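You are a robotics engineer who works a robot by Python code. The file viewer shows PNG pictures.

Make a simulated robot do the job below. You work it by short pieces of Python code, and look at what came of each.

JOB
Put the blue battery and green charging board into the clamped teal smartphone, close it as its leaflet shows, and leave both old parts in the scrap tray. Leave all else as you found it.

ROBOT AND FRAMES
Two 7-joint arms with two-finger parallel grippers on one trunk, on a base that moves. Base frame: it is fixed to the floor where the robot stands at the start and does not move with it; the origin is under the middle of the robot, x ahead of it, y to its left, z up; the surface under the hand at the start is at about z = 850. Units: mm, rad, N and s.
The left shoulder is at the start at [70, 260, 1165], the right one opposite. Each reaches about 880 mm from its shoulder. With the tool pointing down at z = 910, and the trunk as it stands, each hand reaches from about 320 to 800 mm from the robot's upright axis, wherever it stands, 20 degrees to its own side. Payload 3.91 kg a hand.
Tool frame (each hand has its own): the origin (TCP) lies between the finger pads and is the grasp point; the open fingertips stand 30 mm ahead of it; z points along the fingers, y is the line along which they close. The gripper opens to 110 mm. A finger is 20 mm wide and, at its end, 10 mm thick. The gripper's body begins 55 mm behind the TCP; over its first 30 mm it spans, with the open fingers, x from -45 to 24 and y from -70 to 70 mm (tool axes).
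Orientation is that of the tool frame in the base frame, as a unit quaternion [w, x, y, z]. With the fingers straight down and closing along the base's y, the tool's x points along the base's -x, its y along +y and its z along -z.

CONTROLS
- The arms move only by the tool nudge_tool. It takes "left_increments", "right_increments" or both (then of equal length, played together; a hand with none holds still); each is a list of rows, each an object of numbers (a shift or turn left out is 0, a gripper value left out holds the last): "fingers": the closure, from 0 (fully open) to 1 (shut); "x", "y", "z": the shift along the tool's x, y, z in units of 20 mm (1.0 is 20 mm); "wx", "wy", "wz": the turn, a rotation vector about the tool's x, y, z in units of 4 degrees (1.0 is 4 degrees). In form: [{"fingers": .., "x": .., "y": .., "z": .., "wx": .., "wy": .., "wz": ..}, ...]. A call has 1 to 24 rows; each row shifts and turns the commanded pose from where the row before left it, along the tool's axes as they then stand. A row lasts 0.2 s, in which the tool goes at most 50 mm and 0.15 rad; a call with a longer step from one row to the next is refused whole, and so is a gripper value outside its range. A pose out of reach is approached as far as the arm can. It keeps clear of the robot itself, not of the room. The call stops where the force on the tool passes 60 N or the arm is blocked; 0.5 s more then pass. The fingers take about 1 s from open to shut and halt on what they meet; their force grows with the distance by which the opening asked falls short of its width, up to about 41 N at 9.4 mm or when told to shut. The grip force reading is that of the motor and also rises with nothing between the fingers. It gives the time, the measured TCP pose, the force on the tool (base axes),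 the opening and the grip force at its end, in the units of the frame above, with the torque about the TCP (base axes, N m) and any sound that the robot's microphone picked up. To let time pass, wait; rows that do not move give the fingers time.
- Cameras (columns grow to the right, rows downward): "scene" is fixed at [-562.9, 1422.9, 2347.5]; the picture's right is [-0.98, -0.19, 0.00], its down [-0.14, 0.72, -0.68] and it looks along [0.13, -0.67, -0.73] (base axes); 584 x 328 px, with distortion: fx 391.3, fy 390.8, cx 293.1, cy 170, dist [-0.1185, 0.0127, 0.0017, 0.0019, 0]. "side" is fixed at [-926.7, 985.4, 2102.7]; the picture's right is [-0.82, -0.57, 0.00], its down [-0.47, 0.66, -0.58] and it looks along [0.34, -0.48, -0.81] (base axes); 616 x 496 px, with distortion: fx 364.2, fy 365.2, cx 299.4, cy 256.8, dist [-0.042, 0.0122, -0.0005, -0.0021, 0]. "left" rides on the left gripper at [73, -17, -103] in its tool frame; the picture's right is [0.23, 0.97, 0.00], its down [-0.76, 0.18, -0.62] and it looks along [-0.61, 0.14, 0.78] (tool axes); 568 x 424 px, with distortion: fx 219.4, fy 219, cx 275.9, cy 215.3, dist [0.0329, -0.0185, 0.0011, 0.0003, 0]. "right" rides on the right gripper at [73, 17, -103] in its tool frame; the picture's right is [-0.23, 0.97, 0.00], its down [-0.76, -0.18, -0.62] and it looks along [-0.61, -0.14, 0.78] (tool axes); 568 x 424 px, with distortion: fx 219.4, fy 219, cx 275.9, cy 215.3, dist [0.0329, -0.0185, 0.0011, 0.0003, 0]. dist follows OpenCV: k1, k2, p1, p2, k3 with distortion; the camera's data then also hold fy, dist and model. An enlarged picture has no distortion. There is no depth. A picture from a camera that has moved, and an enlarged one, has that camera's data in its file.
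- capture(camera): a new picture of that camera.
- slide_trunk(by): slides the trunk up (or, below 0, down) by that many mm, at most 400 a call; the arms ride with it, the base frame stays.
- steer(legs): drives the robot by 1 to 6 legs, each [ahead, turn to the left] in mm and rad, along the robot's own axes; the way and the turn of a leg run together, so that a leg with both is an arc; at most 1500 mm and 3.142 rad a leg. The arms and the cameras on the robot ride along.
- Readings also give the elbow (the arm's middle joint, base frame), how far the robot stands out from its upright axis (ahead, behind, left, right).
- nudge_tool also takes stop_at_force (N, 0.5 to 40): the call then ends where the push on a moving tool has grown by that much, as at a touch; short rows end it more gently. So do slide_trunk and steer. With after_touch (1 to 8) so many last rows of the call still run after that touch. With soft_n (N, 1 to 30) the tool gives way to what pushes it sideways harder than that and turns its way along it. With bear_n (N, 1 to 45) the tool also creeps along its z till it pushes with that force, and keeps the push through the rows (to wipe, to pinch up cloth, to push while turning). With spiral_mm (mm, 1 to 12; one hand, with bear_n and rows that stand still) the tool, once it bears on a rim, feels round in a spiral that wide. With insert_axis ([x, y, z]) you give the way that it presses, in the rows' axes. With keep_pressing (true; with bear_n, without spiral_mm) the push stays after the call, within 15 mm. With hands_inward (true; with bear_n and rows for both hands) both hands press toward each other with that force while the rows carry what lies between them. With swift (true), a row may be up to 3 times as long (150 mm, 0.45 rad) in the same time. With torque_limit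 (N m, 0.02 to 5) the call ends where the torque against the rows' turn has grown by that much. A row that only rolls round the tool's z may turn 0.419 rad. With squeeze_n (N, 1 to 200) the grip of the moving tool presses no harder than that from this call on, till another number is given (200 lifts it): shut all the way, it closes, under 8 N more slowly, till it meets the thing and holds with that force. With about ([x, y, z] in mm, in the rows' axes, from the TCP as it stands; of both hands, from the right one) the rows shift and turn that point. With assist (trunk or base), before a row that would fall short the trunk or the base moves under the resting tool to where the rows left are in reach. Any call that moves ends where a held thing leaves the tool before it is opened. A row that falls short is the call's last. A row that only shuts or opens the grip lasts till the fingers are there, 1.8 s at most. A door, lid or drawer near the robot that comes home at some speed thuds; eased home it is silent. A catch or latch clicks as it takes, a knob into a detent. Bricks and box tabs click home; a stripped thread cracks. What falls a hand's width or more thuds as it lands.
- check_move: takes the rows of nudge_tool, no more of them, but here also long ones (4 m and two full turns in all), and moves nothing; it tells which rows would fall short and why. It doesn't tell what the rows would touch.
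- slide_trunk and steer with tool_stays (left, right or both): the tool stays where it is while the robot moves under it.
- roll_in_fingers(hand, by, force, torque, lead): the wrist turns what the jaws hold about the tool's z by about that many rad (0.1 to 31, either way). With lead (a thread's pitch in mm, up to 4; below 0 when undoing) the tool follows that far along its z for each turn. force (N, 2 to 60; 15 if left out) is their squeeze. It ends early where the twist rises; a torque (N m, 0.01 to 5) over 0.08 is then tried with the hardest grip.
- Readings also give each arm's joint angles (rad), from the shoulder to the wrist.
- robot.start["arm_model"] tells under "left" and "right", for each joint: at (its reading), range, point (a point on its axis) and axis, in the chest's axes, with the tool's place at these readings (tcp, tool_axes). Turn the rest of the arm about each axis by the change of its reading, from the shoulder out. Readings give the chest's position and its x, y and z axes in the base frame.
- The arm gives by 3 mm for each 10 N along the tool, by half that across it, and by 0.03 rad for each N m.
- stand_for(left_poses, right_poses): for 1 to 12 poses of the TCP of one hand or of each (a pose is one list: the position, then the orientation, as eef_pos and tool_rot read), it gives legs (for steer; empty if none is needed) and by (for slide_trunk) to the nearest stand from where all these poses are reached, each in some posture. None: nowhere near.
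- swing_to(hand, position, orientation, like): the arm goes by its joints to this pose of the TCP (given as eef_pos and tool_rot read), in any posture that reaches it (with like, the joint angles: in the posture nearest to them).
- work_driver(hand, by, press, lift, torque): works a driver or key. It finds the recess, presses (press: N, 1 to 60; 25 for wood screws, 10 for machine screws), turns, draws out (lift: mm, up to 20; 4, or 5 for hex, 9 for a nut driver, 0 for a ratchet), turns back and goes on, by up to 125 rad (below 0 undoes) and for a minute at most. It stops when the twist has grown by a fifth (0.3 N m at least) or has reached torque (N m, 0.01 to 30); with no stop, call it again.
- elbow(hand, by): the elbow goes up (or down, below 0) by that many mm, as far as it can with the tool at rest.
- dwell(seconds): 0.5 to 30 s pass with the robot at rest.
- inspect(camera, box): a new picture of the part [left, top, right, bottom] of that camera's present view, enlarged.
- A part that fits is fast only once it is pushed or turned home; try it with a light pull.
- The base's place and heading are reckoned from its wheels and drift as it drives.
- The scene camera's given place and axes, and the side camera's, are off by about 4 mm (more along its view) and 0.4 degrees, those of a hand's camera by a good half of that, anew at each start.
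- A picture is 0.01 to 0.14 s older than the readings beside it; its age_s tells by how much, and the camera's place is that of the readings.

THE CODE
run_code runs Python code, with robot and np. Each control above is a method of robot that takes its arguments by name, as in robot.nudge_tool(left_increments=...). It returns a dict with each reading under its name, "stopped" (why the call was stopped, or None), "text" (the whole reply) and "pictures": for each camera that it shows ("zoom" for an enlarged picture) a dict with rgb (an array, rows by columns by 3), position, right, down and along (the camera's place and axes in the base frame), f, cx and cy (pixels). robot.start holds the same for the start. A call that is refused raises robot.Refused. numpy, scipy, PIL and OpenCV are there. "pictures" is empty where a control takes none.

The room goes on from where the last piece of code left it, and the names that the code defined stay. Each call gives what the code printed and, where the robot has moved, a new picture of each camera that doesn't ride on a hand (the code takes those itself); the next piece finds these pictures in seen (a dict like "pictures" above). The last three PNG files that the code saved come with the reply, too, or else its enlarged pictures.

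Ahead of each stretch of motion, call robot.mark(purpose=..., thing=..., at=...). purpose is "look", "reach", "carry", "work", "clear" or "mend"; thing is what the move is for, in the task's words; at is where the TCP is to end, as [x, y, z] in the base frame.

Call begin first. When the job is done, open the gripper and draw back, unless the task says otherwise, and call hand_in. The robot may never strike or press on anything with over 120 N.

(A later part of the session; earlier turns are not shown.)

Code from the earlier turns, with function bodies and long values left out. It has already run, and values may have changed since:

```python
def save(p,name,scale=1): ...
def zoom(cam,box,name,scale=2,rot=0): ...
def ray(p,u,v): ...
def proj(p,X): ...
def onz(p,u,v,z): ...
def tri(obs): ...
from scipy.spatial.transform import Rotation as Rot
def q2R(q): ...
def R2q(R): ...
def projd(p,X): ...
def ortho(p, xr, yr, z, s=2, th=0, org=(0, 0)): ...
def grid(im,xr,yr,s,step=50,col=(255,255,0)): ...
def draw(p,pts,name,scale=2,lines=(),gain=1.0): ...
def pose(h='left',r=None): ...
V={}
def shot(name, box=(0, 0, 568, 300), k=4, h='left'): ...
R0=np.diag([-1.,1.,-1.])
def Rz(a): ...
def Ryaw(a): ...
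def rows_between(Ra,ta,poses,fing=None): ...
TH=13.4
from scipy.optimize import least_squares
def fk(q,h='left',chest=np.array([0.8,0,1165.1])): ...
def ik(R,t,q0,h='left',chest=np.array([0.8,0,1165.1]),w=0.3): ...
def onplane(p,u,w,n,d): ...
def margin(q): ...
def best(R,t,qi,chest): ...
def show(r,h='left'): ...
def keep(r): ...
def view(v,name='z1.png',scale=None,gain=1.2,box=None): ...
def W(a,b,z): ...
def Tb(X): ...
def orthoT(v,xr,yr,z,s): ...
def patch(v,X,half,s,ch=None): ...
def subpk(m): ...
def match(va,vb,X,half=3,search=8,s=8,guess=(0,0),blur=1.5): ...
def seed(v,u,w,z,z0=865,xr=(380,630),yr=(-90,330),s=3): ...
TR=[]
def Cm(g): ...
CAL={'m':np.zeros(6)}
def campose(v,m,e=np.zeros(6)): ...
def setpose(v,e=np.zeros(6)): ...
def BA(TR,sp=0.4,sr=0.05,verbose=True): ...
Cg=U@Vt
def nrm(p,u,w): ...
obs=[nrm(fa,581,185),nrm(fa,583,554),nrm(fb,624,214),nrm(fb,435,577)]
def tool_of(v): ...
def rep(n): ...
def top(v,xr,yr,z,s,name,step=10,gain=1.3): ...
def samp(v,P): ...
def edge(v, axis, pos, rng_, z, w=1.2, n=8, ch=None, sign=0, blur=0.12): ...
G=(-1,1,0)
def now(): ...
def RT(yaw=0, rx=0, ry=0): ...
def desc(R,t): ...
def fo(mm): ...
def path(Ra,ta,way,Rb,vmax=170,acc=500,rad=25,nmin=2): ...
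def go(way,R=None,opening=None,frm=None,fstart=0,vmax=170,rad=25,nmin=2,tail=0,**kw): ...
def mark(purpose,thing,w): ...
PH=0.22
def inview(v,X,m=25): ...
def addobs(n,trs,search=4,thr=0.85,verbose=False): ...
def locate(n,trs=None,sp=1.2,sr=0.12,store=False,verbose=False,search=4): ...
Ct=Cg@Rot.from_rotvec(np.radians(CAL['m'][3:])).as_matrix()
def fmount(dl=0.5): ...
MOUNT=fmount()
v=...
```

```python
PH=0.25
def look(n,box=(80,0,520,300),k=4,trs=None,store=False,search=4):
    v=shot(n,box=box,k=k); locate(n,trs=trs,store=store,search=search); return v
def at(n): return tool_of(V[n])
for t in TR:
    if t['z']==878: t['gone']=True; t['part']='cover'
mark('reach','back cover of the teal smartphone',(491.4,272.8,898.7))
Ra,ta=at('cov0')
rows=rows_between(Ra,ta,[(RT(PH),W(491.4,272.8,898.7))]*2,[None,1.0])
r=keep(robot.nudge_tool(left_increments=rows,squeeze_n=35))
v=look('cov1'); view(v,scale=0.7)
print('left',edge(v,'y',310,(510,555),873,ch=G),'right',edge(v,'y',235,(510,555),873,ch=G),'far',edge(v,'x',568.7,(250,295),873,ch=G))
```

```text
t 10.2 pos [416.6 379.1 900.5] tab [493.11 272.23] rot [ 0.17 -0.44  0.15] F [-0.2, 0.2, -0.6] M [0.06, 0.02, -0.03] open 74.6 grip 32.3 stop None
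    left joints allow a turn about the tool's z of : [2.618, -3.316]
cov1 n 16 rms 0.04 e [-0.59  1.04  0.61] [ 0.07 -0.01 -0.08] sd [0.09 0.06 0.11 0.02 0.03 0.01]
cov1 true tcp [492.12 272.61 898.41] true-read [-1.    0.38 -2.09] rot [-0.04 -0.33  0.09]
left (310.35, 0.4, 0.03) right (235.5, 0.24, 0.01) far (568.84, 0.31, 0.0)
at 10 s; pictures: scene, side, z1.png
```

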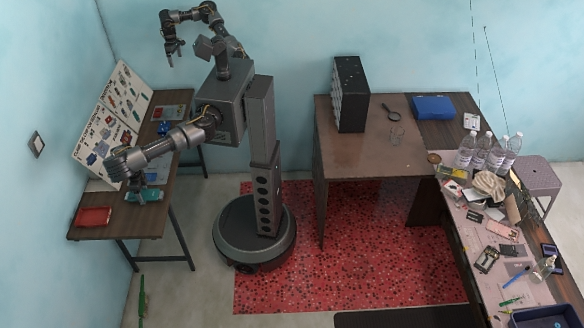

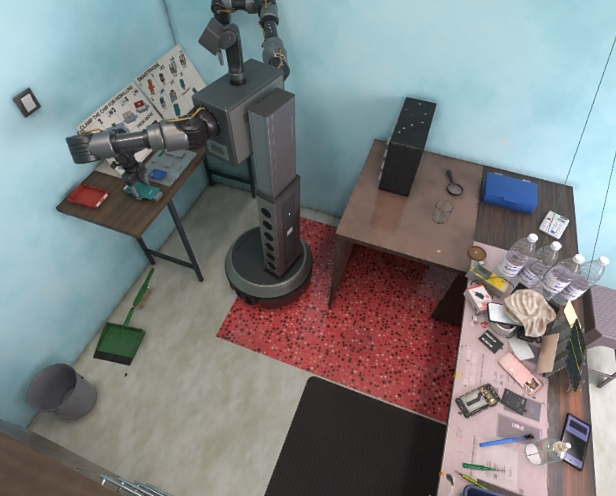

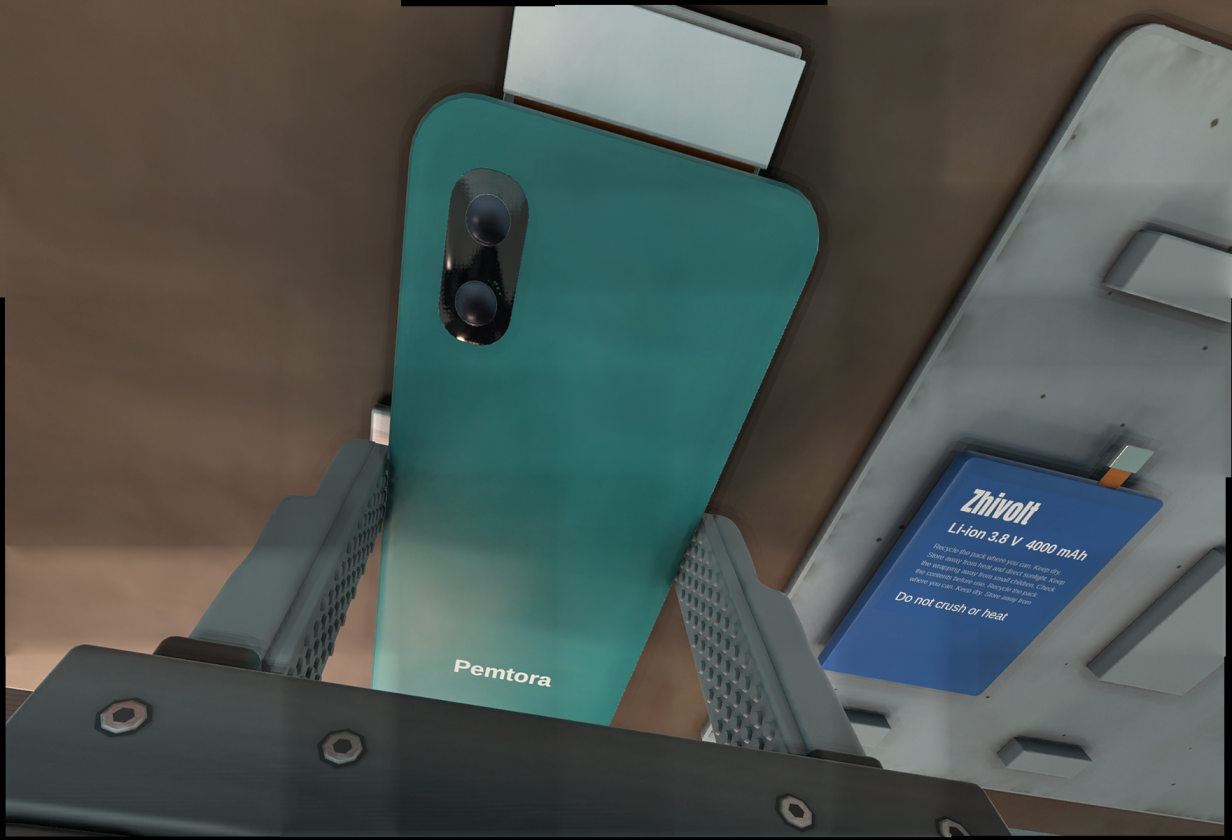

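```python
mark('work','back cover of the teal smartphone',(492,272.7,920))
Ra,ta=at('cov1')
zs=[1,3,5.5,8,11,14,17,20,22]
rows=rows_between(Ra,ta,[(Ra,ta+np.array([0,0,z])) for z in zs])
r=keep(robot.nudge_tool(left_increments=rows,stop_at_force=35)); print(r['text'][:300])
v=look('cov2'); view(v,scale=0.7)
zoom('side',[115,160,175,208],'z2.png');
```

```text
t 12.8 pos [416.6 379.1 923.9] tab [493.11 272.23] rot [ 0.17 -0.44  0.15] F [-0.3, 0.1, -0.5] M [0.02, 0.02, -0.01] open 74.6 grip 32.1 stop None
    left joints allow a turn about the tool's z of : [2.618, -3.316]
    heard : pop
time: 12.8
left_eef_pos: [416.6, 379.1, 923.9]
left_tool_rot: [-0.001, 0.993, 0.118, 0.004]
left_contact_force: [-0.3, 0.1, -0.5]
left_moment: [0.02, 0.02, -0.01]
left_opening: 74.6
left_grip_force: 32.1
left_joint angles: [1.749, 0.974, -2.155, 2.087, -1.136, -0.129, -0.278]
left_elbow: [302.7, 558
cov2 n 17 rms 0.04 e [ 0.56  0.07 -0.92] [ 0.07  0.05 -0.04] sd [0.11 0.06 0.1  0.02 0.03 0.01]
cov2 true tcp [492.5  273.04 921.78] true-read [-0.62  0.81 -2.12] rot [-0.04 -0.33  0.1 ]
10.06 times; it has an f, cx and cy of its own
at 13 s; pictures: scene, side, z1.png, z2.png
```

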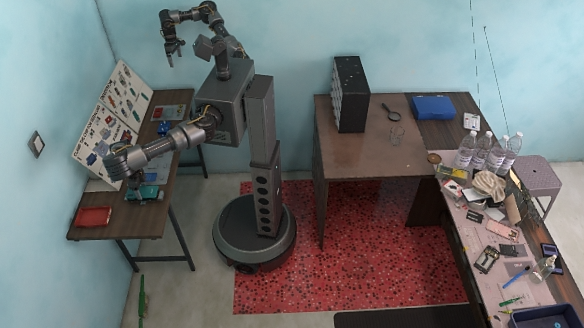

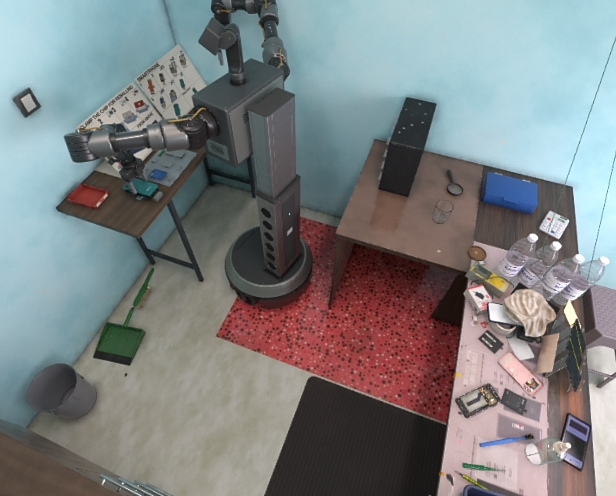

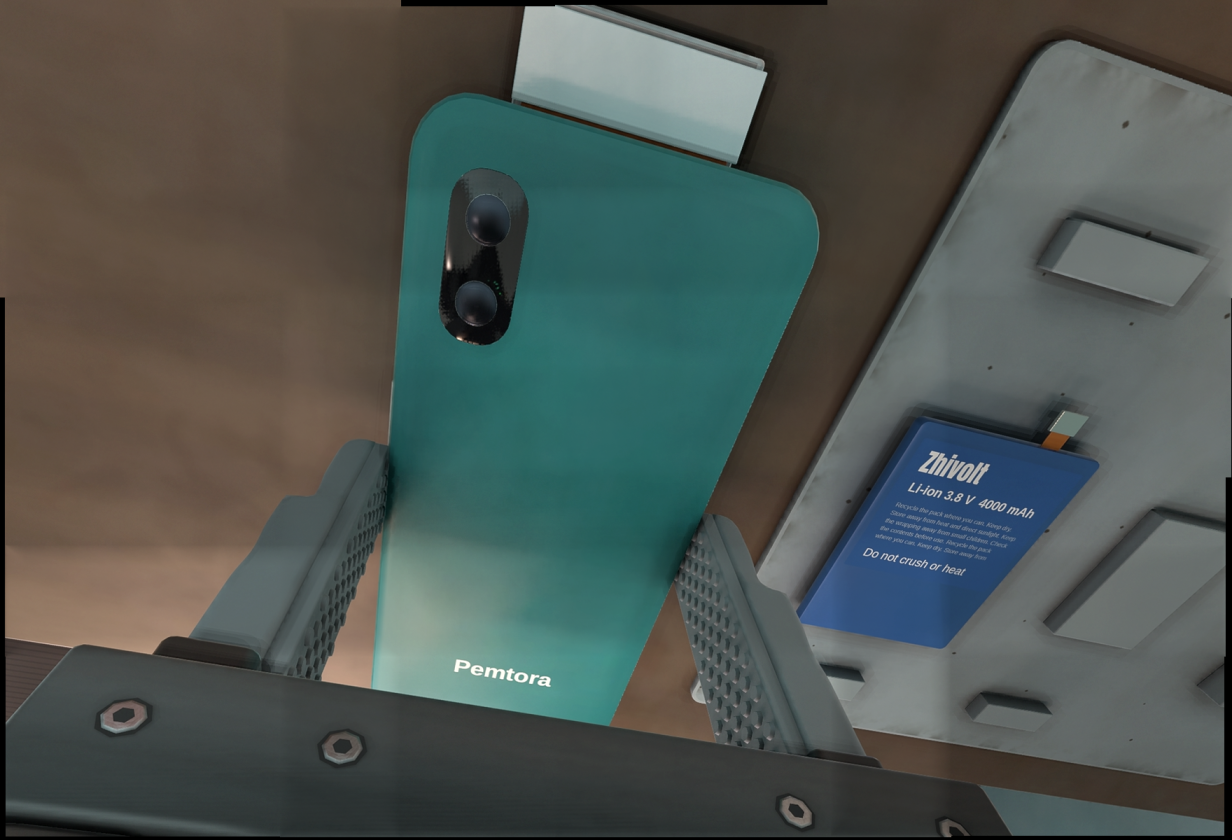

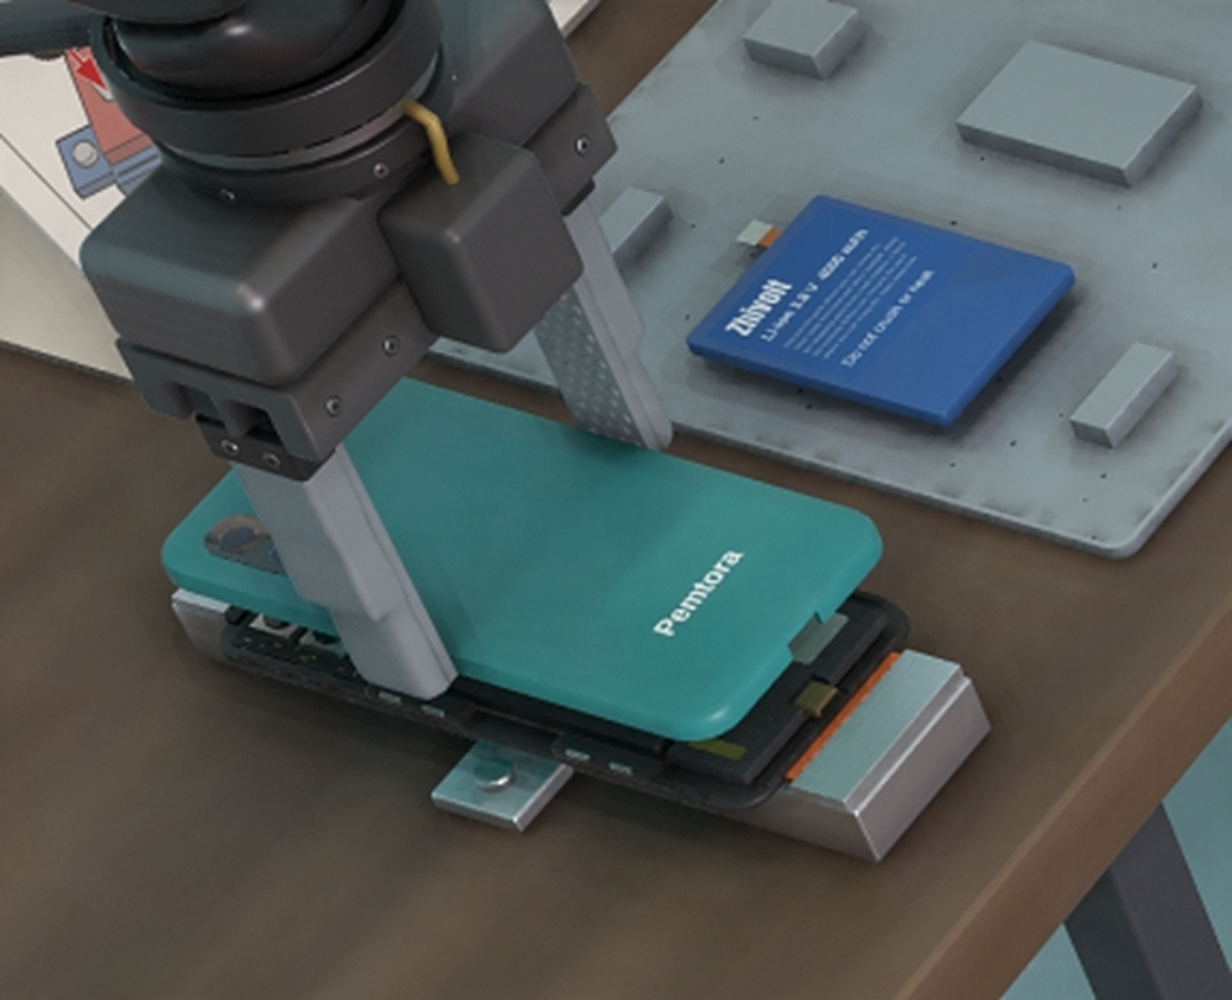

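```python
mark('carry','back cover of the teal smartphone',(491.5,385,880.5))
r=go([(492,330,926),(491.5,385,915),(491.5,385,885)],frm=at('cov2'),vmax=150)
def down(dist,F,step=1.5,**kw):
    n=int(np.ceil(dist/step)); rows=[dict(z=dist/n/20) for i in range(n)]
    r=keep(robot.nudge_tool(left_increments=rows,stop_at_force=F,**kw)); print('   now',*desc(*now())); return r
r=down(9,2.5)
v=shot('cov3',box=(80,0,568,300),k=4); setpose(v); view(v,scale=0.7)
```

```text
t 14.8 pos [388.6 489.5 887.2] tab [491.46 386.12] rot [ 0.04 -0.34  0.04] F [-0.4, -1.0, -0.6] M [0.0, 0.02, 0.03] open 74.6 grip 32.3 stop None
    left joints allow a turn about the tool's z of : [2.269, -3.665]
   rows 8 now [491.55 385.07 884.65] [-0.11 -0.39  0.14]
t 16.6 pos [389.9 489.5 879.7] tab [492.73 385.82] rot [ 0.04 -0.34  0.04] F [0.0, -0.7, 0.5] M [0.08, 0.0, 0.0] open 74.6 grip 32.0 stop stopped in row 6 (left hand): the force on the tool changed by as much as was asked; the commanded pose now lies on the row's line, as far along as the tool got
    left joints allow a turn about the tool's z of : [2.269, -3.665]
   now [490.95 384.44 877.89] [-0.04 -0.34  0.09]
at 17 s; pictures: scene, side, z1.png
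```

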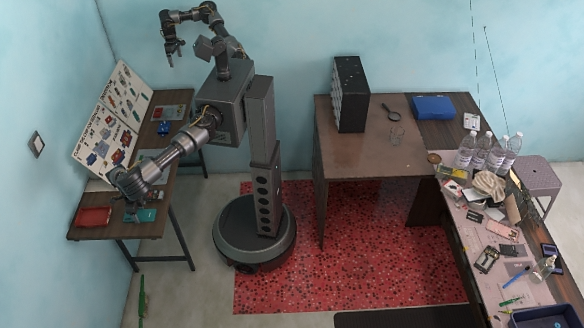

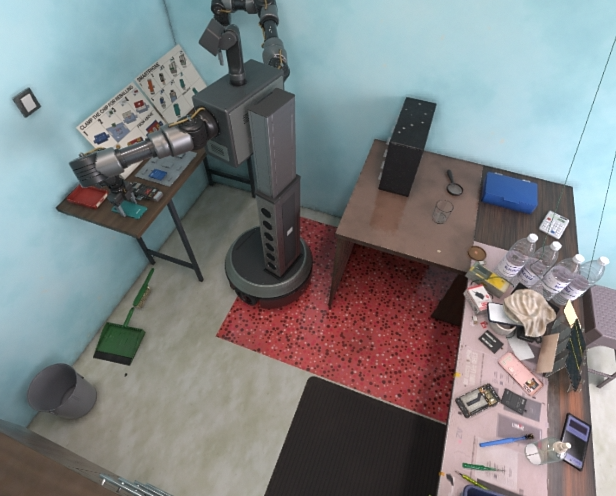

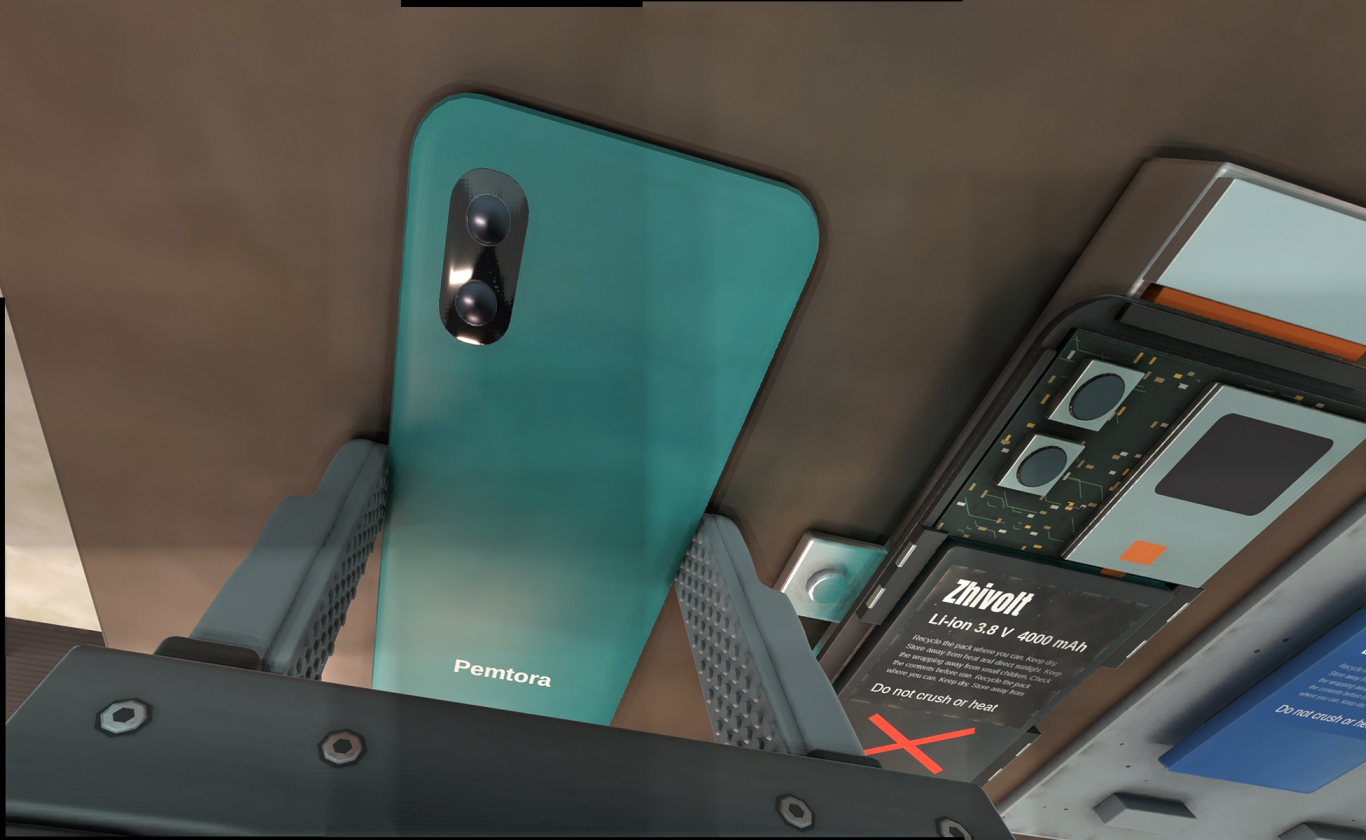

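```python
locate('cov3',verbose=True)
top(V['cov3'],(440,600),(215,330),872.5,7,'z1.png');
zoom('side',[128,175,168,207],'z2.png'); zoom('scene',[125,182,167,206],'z3.png');
```

```text
[442.7 166.4 851.6] [-0.4 -0. ] 0.97 True
[415.9 168.2 851.7] [-0.24  0.18] 0.97 True
[452.3 178.1 851.7] [-0.38  0.02] 0.97 True
[486.5 163.8 863. ] [-0.48 -0.02] 0.99 True
[486.5 148.8 863. ] [-0.5  -0.01] 0.99 True
cov3 n 5 rms 0.06 e [0.6  0.45 0.2 ] [0.02 0.06 0.04] sd [0.42 0.3  0.43 0.09 0.05 0.08]
cov3 true tcp [491.45 384.87 878.17] true-read [-1.28 -0.95 -1.53] rot [-0.02 -0.28  0.13]
14.75 times; it has an f, cx and cy of its own
13.08 times; it has an f, cx and cy of its own
at 17 s; pictures: z1.png, z2.png, z3.png
```

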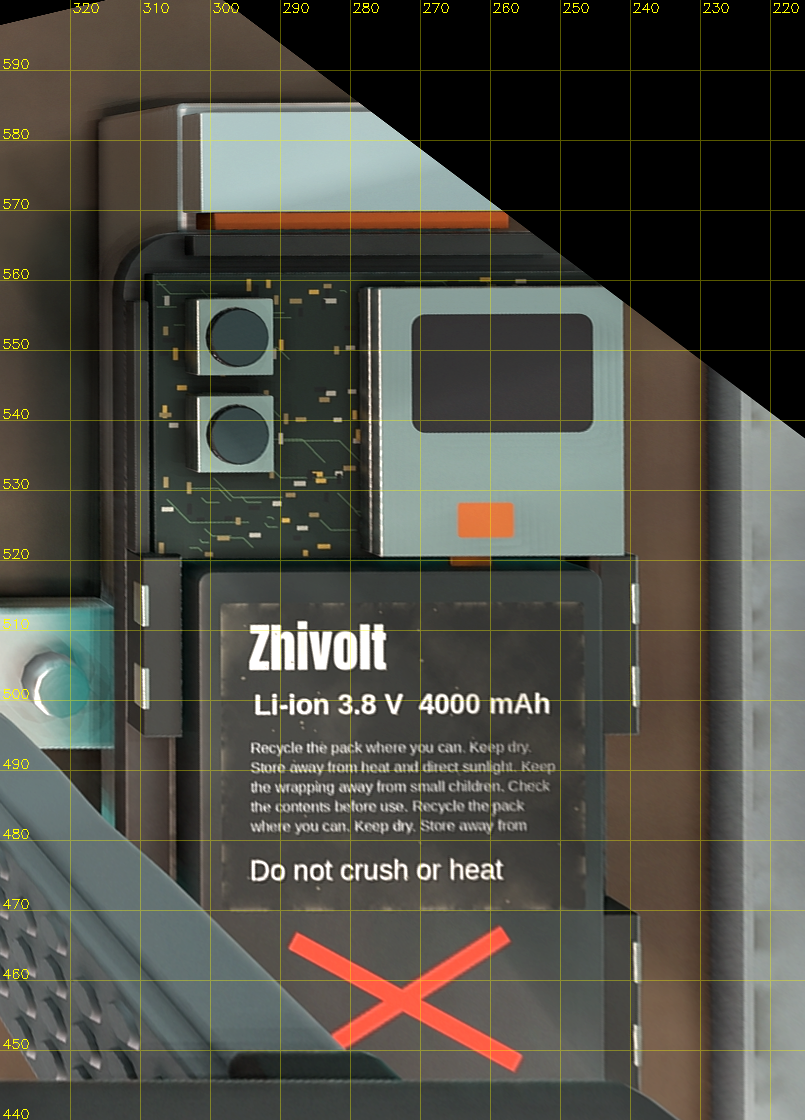

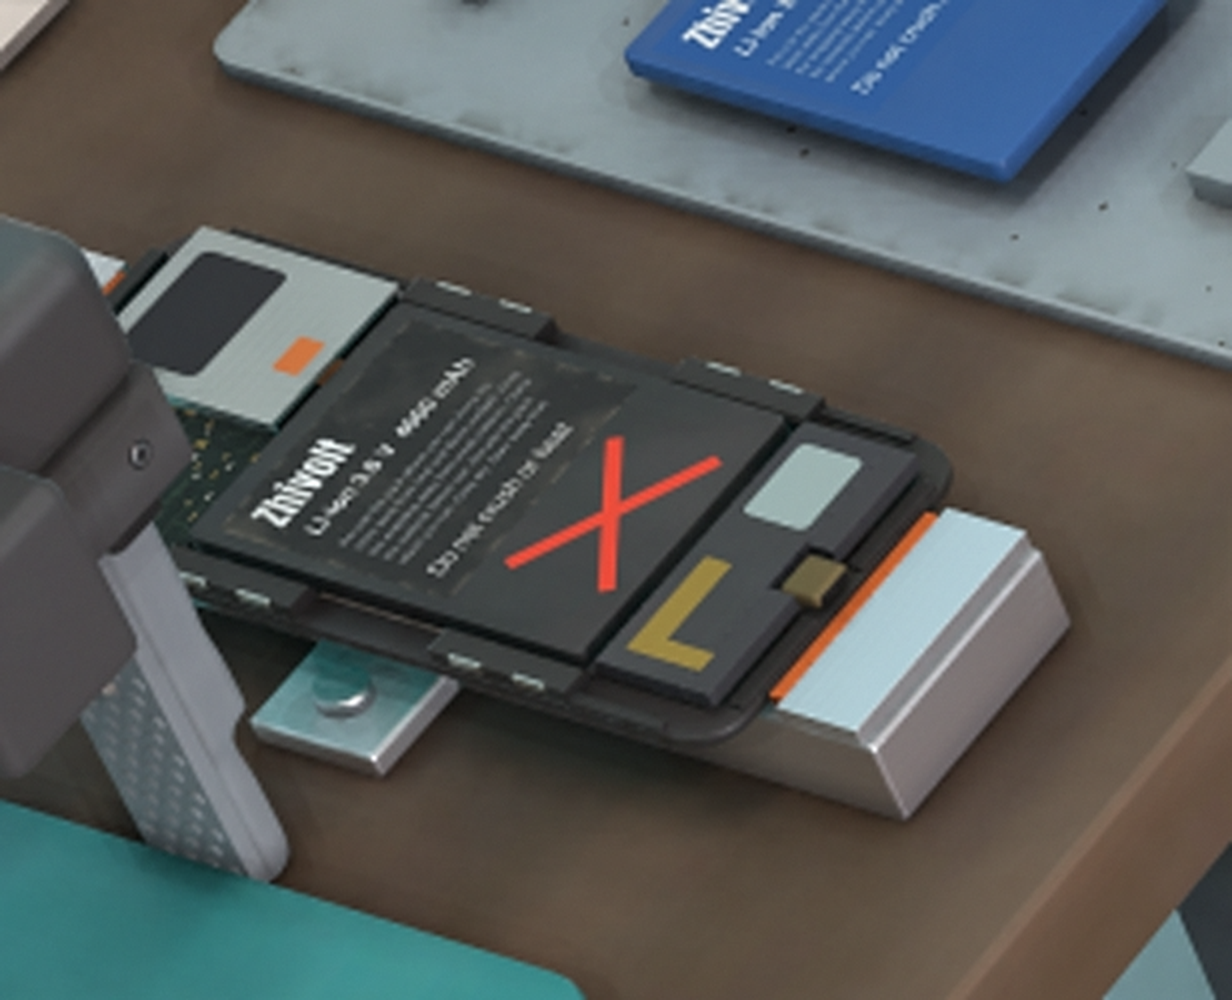

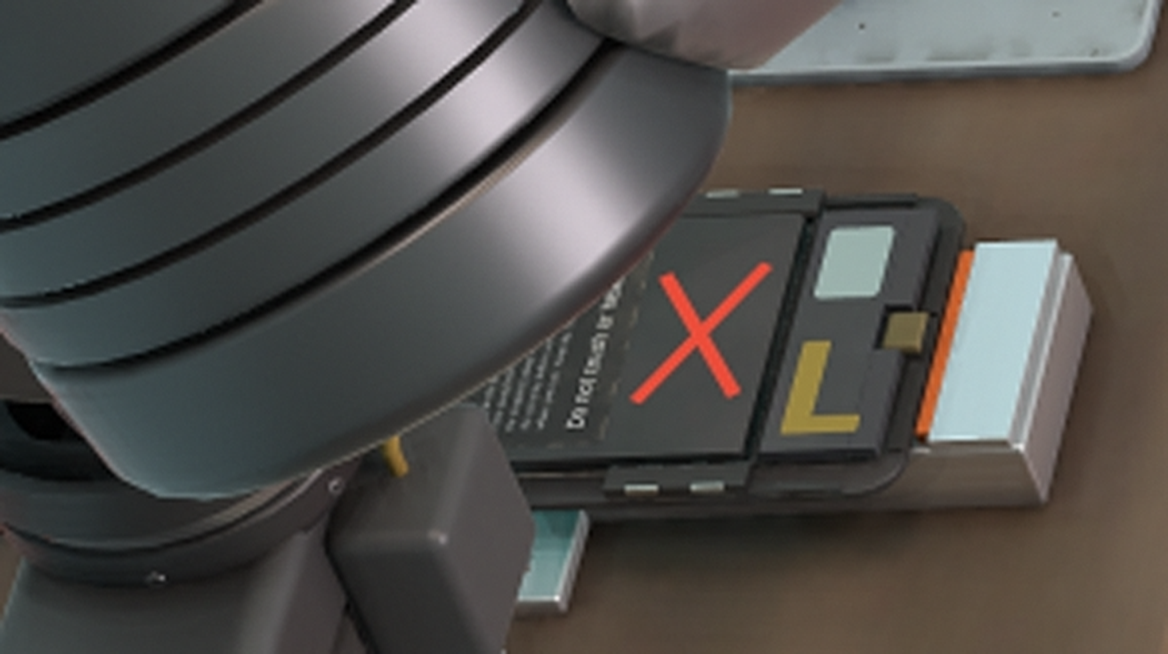

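```python
def fingers(mm,**kw):
    return keep(robot.nudge_tool(left_increments=[dict(fingers=fo(mm))],**kw))
mark('clear','back cover of the teal smartphone',(491.5,385,910))
fingers(85)
mark('reach','metal shield over the battery connector',(540,258.5,918))
r=go([(491.5,385,928),(540,258.5,934),(540,258.5,918)],RT(PH),opening=43,frm=at('cov3'),fstart=0.4,vmax=160)
v=look('sh0',box=(60,0,568,300)); view(v,scale=0.68)
```

```text
t 17.2 pos [389.9 489.6 879.7] tab [492.75 385.91] rot [ 0.04 -0.34  0.04] F [-0.3, -0.1, 0.6] M [-0.02, 0.0, 0.02] open 84.5 grip 0.1 stop None
    left joints allow a turn about the tool's z of : [2.269, -3.665]
t 20.3 pos [467.2 378.1 920.1] tab [542.1  259.53] rot [0.21 0.14 0.61] F [0.2, 0.2, -0.3] M [0.01, 0.0, -0.01] open 43.0 grip 0.1 stop None
    left joints allow a turn about the tool's z of : [2.618, -3.316]
   rows 10 now [541.94 258.4  919.9 ] [0.09 0.09 0.47]
sh0 n 22 rms 0.08 e [-0.93  0.79 -2.03] [0.08 0.08 0.09] sd [0.08 0.05 0.09 0.02 0.02 0.01]
sh0 true tcp [540.89 259.22 917.95] true-read [-1.21 -0.32 -2.15] rot [0.17 0.17 0.56]
at 20 s; pictures: scene, side, z1.png
```

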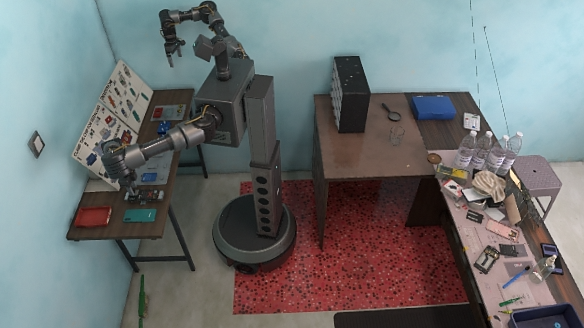

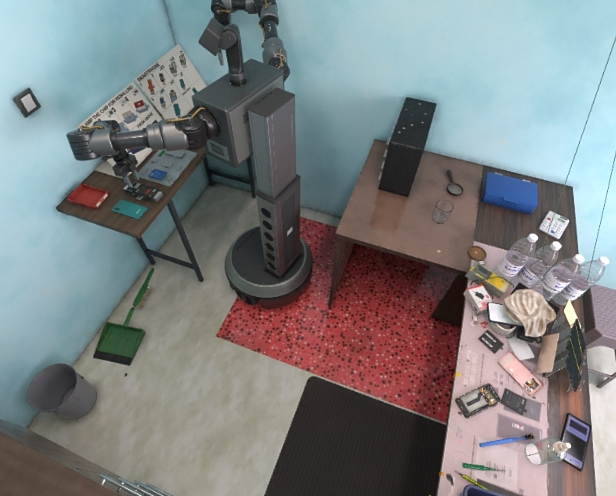

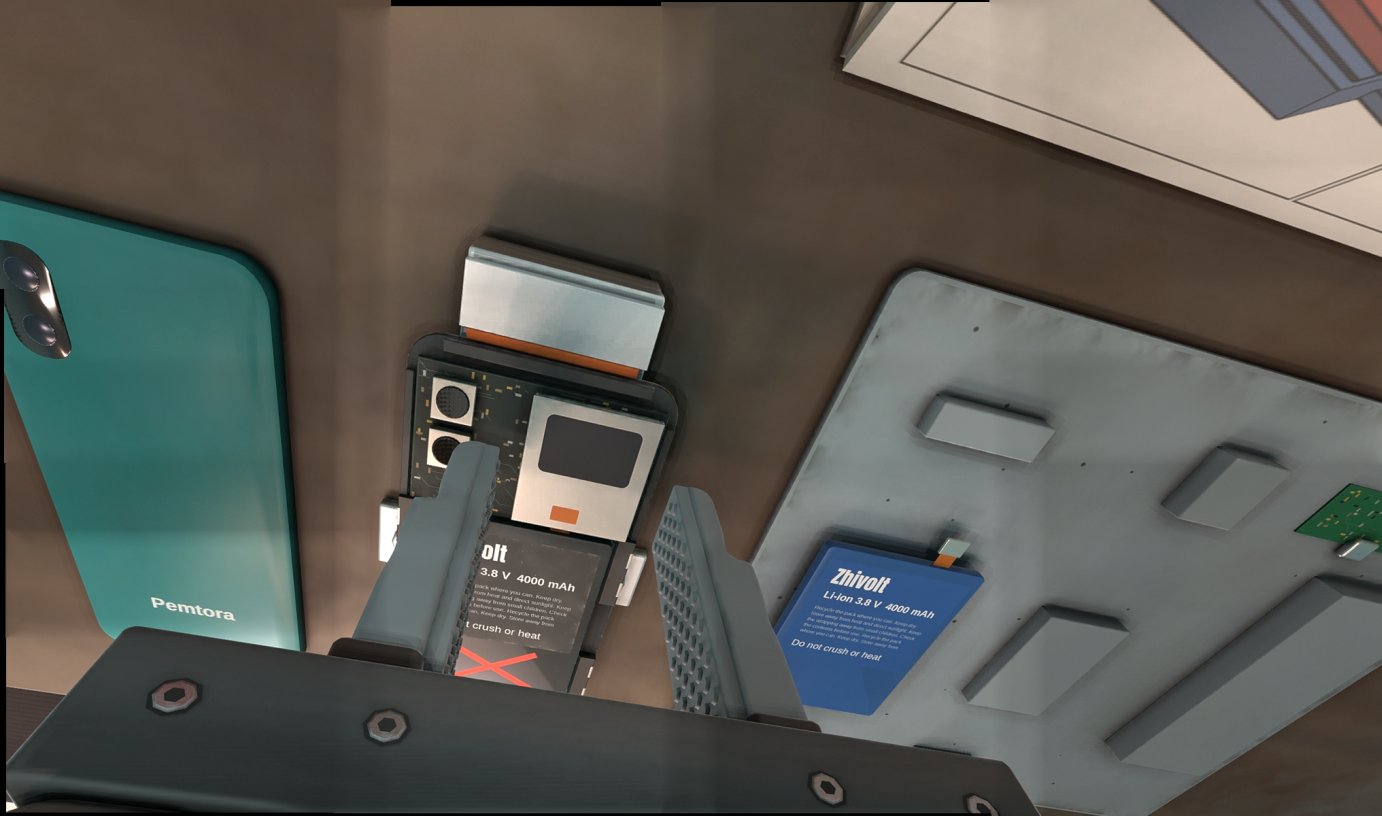

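```python
def sub(n,base,box,k=6):
    v=shot(n,box=box,k=k); setpose(v,V[base]['e']); return v
def stereo(na,nb,a,b,z0,half=3,search=4):
    X=W(a,b,z0); m=match(V[na],V[nb],X,half=half,search=search)
    if m is None: return None
    P,res=tri([(V[na],*projd(V[na],X)),(V[nb],*projd(V[nb],m[0]))])
    return P,float(m[1]),float(np.abs(res).max()),{na:projd(V[na],X),nb:projd(V[nb],m[0])}
for nm,a,b,z in [('shield orange',525.5,260.5,872.5),('shield dark c',554,270,872.5),('shield dark c2',539.5,246.5,872.5),('pcb',557,285,869),('pcb2',551,290,869),('cam',552,296,872.5),('bat',499.5,257,872),('bat',476,262,872),('cross',457,272,872),('wall clip',513,239.5,872),('jaw',569.8,299,868)]:
    s=stereo('sh0','cov3',a,b,z,half=4 if 'orange' in nm else 3)
    print(nm,None if s is None else (np.round(Tb(s[0]),2),round(s[1],2),s[2]))
v=sub('sh0z','sh0',(200,100,320,240)); view(v,'z2.png',scale=1.3,gain=1.5)
top(v,(505,580),(228,318),872.3,12,'z1.png',step=5,gain=1.6);
```

```text
shield orange (array([525.51, 260.5 , 872.59]), 0.95, 0.2)
shield dark c (array([554.07, 270.01, 872.6 ]), 0.99, 0.2)
shield dark c2 (array([539.56, 246.52, 872.6 ]), 1.0, 0.0)
pcb (array([557.33, 284.95, 869.8 ]), 0.97, 0.1)
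pcb2 (array([552.38, 289.72, 872.06]), 0.86, 0.2)
cam (array([553.21, 295.76, 874.63]), 0.45, 2.1)
bat (array([500.04, 257.09, 872.65]), 0.99, 0.1)
bat (array([476.66, 262.06, 872.66]), 0.99, 0.1)
cross (array([457.88, 272.02, 872.76]), 0.98, 0.2)
wall clip (array([512.45, 239.3 , 871.09]), 0.9, 0.5)
jaw (array([567.91, 299.48, 863.9 ]), 0.89, 5.3)
at 20 s; pictures: z2.png, z1.png
```

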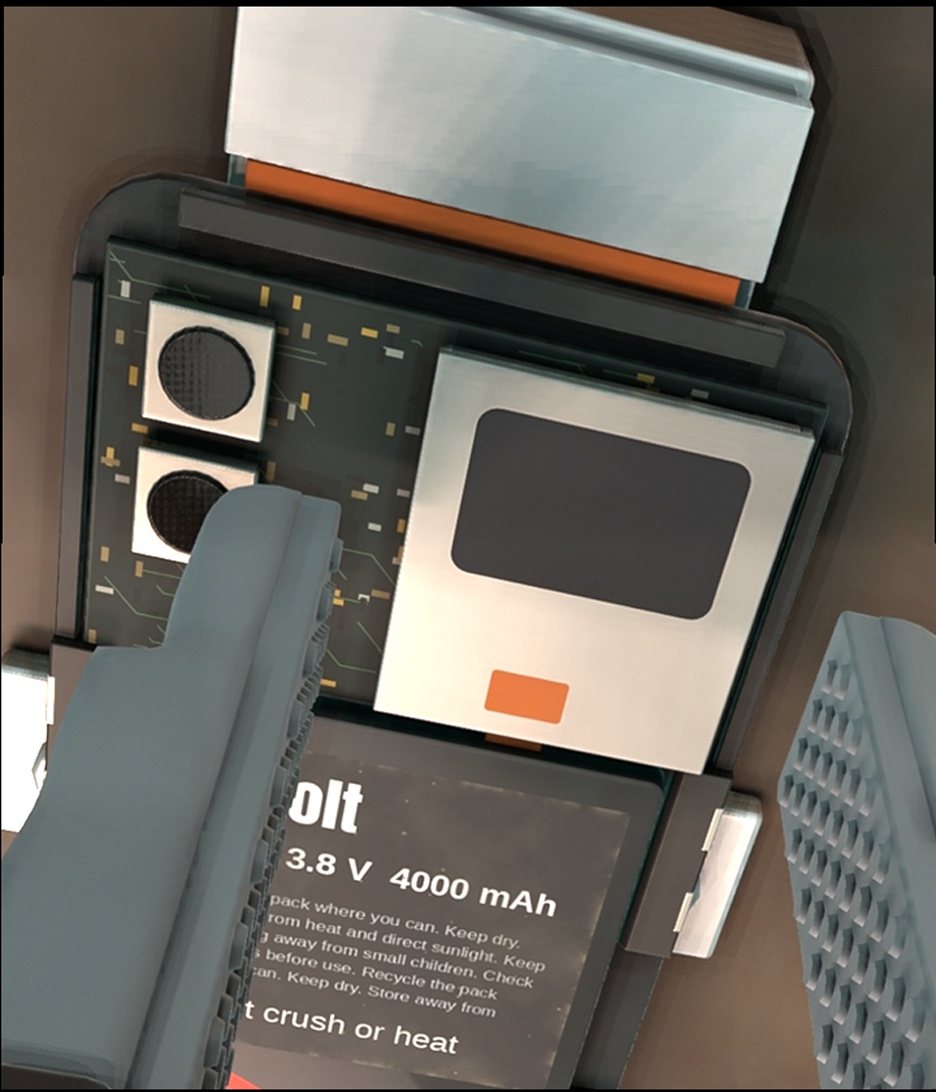

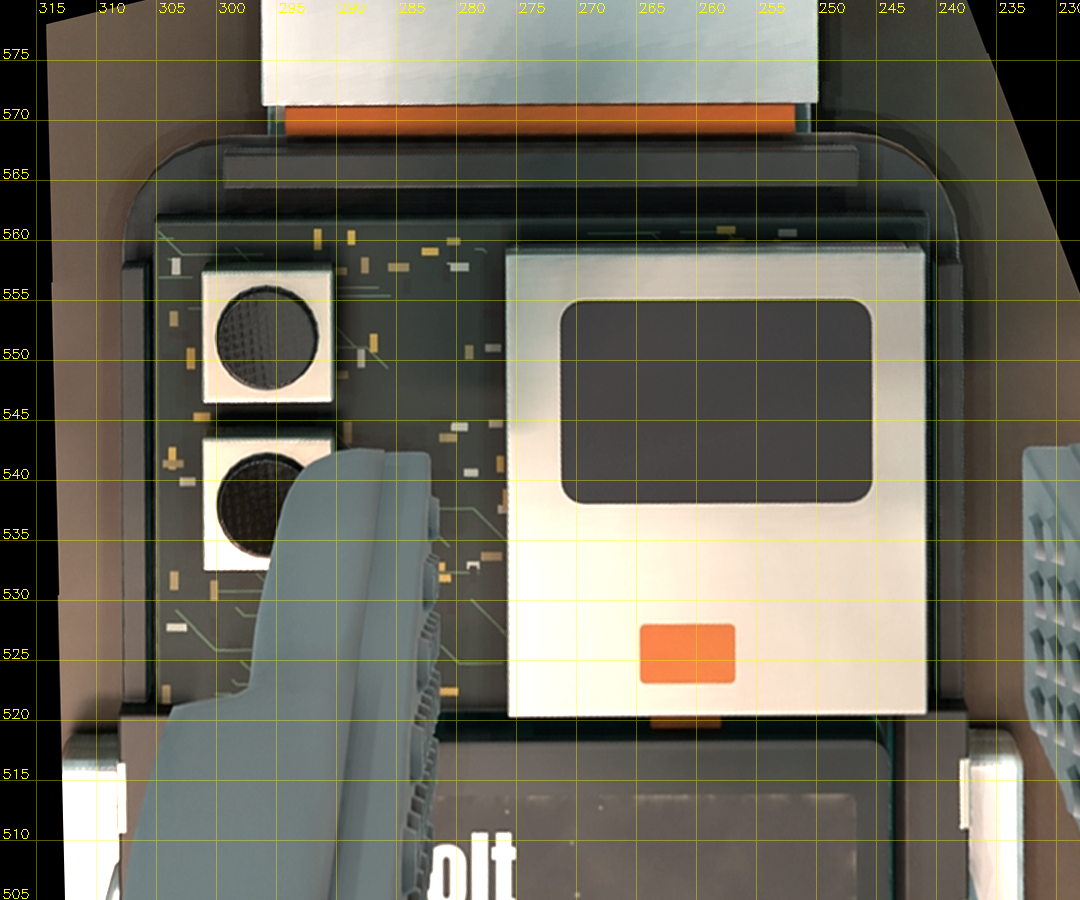

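```python
def addmarks(na,nb,pts,z,half=2.5,tag='pcb',thr=0.9,search=2,dz=0.5):
    k=0
    for a,b in pts:
        s=stereo(na,nb,a,b,z,half=half,search=search)
        if s and s[1]>thr and s[2]<0.8 and abs(s[0][2]-z)<dz:
            TR.append(dict(obs=s[3],X=s[0],z=z,half=half,part=tag)); k+=1; print(np.round(Tb(s[0]),2),end=' ')
    print('added',k)
addmarks('sh0z','cov3',[(558,281),(557.5,284),(558,287),(544.5,280),(542,279.5),(526,303),(552,303.2),(557,303.2)],869.8,half=2)
addmarks('sh0z','cov3',[(499.5,257),(499.5,268),(476,262),(476,272),(490,262),(485,270)],872.6,half=4,tag='oldbat')
v=V['sh0z']; L=(1,1,1)
print('left',edge(v,'y',275.7,(523,557),872.5,ch=L),'right',edge(v,'y',241,(523,557),872.5,ch=L,w=0.8),'near',edge(v,'x',520.4,(244,273),872.5,ch=L,w=0.8),'far',edge(v,'x',559,(244,273),872.5,ch=L,w=0.6))
mark('reach','metal shield over the battery connector',(539.9,258.3,900))
r=go([(539.8,258.3,903)],RT(0.35,0.05,0.05),opening=39.5,frm=at('sh0'),nmin=3)
r=down(5,2.0,step=1.0)
v=look('sh1'); view(v,scale=0.7)
```

```text
[558.01 281.01 869.79] [557.51 284.01 869.79] [544.52 280.01 869.78] [542.02 279.51 869.78] [526.04 303.   869.81] added 5
[499.55 257.01 872.63] [499.54 268.   872.62] [476.06 262.01 872.64] [476.06 272.   872.65] [490.05 262.01 872.63] [485.07 270.   872.65] added 6
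left (275.76, 0.45, 0.02) right (240.94, 0.26, 0.01) near (520.55, 0.3, 0.01) far (558.95, 0.28, 0.02)
t 21.4 pos [468.5 376.5 904.1] tab [543.   257.68] rot [-0.33 -0.15  0.27] F [0.4, 0.5, -0.2] M [-0.02, -0.03, 0.02] open 40.0 grip 0.0 stop None
    left joints allow a turn about the tool's z of : [2.618, -3.316]
   rows 3 now [539.97 257.22 903.13] [-0.45 -0.02  0.22]
t 22.9 pos [467.  376.1 903. ] tab [541.45 257.63] rot [-0.34 -0.04  0.27] F [-0.3, 0.2, 0.9] M [0.0, 0.05, 0.03] open 40.0 grip 0.2 stop stopped in row 5 (left hand): the force on the tool changed by as much as was asked; the commanded pose now lies on the row's line, as far along as the tool got
    left joints allow a turn about the tool's z of : [2.618, -3.316]
   now [540.57 259.06 900.59] [-0.33 -0.1   0.31]
sh1 n 25 rms 0.07 e [-0.58 -0.64 -0.16] [ 0.09  0.1  -0.04] sd [0.07 0.04 0.05 0.01 0.02 0.01]
sh1 true tcp [539.8  258.65 900.53] true-read [-1.64  1.01 -2.47] rot [-0.24 -0.01  0.27]
at 23 s; pictures: scene, side, z1.png
```

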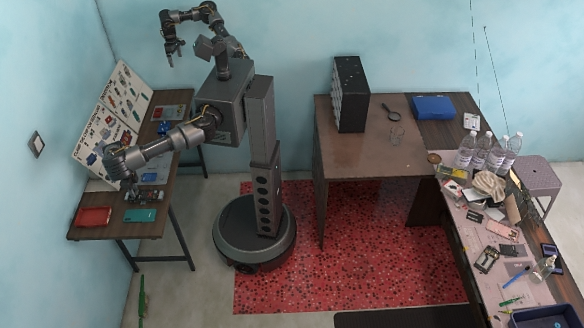

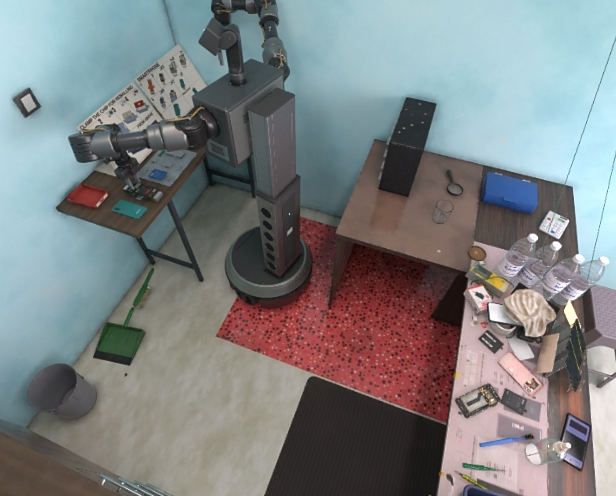

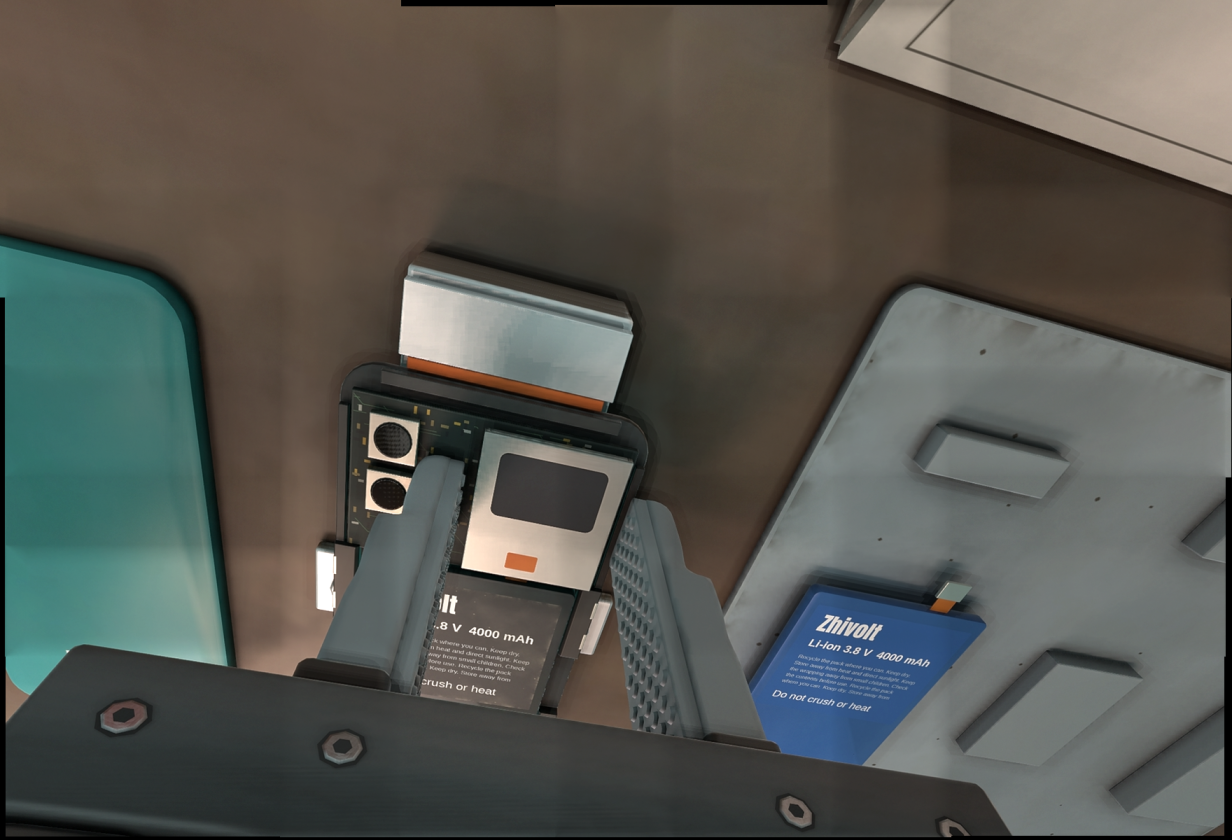

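```python
r=fingers(0,squeeze_n=25)
v=look('sh2'); v=sub('sh2z','sh2',(200,120,320,240)); view(v,scale=1.4,gain=1.4)
def shield_edges(v,z=872.5,dx=0,dy=0):
    print('left',edge(v,'y',275.7+dy,(552+dx,558+dx),z,ch=L,w=0.8),'near',edge(v,'x',520.4+dx,(244+dy,273+dy),z,ch=L,w=0.8),'dark L',edge(v,'y',271.3+dy,(541+dx,552+dx),z,ch=L),'dark R',edge(v,'y',245.3+dy,(541+dx,552+dx),z,ch=L),'dark near',edge(v,'x',538.1+dx,(249+dy,268+dy),z,ch=L),'dark far',edge(v,'x',555+dx,(249+dy,268+dy),z,ch=L))
shield_edges(V['sh0z']); shield_edges(v)
```

```text
t 23.7 pos [467.1 376.  903.1] tab [541.52 257.51] rot [-0.34 -0.04  0.27] F [-0.6, 0.7, -0.3] M [0.0, 0.01, 0.05] open 34.1 grip 22.2 stop None
    left joints allow a turn about the tool's z of : [2.618, -3.316]
sh2 n 25 rms 0.07 e [-0.62 -0.61 -0.11] [ 0.08  0.09 -0.04] sd [0.07 0.04 0.05 0.01 0.02 0.01]
sh2 true tcp [539.86 258.45 900.55] true-read [-1.66  0.94 -2.55] rot [-0.26  0.04  0.3 ]
left (275.88, 0.35, 0.01) near (520.55, 0.3, 0.01) dark L (271.33, 0.36, 0.01) dark R (245.4, 0.18, 0.01) dark near (538.19, 0.26, 0.01) dark far (555.15, 0.23, 0.01)
left (275.87, 0.33, 0.01) near (520.56, 0.25, 0.01) dark L (271.31, 0.22, 0.01) dark R (245.39, 0.1, 0.01) dark near (538.2, 0.19, 0.01) dark far (555.15, 0.26, 0.01)
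at 24 s; pictures: scene, side, z1.png
```

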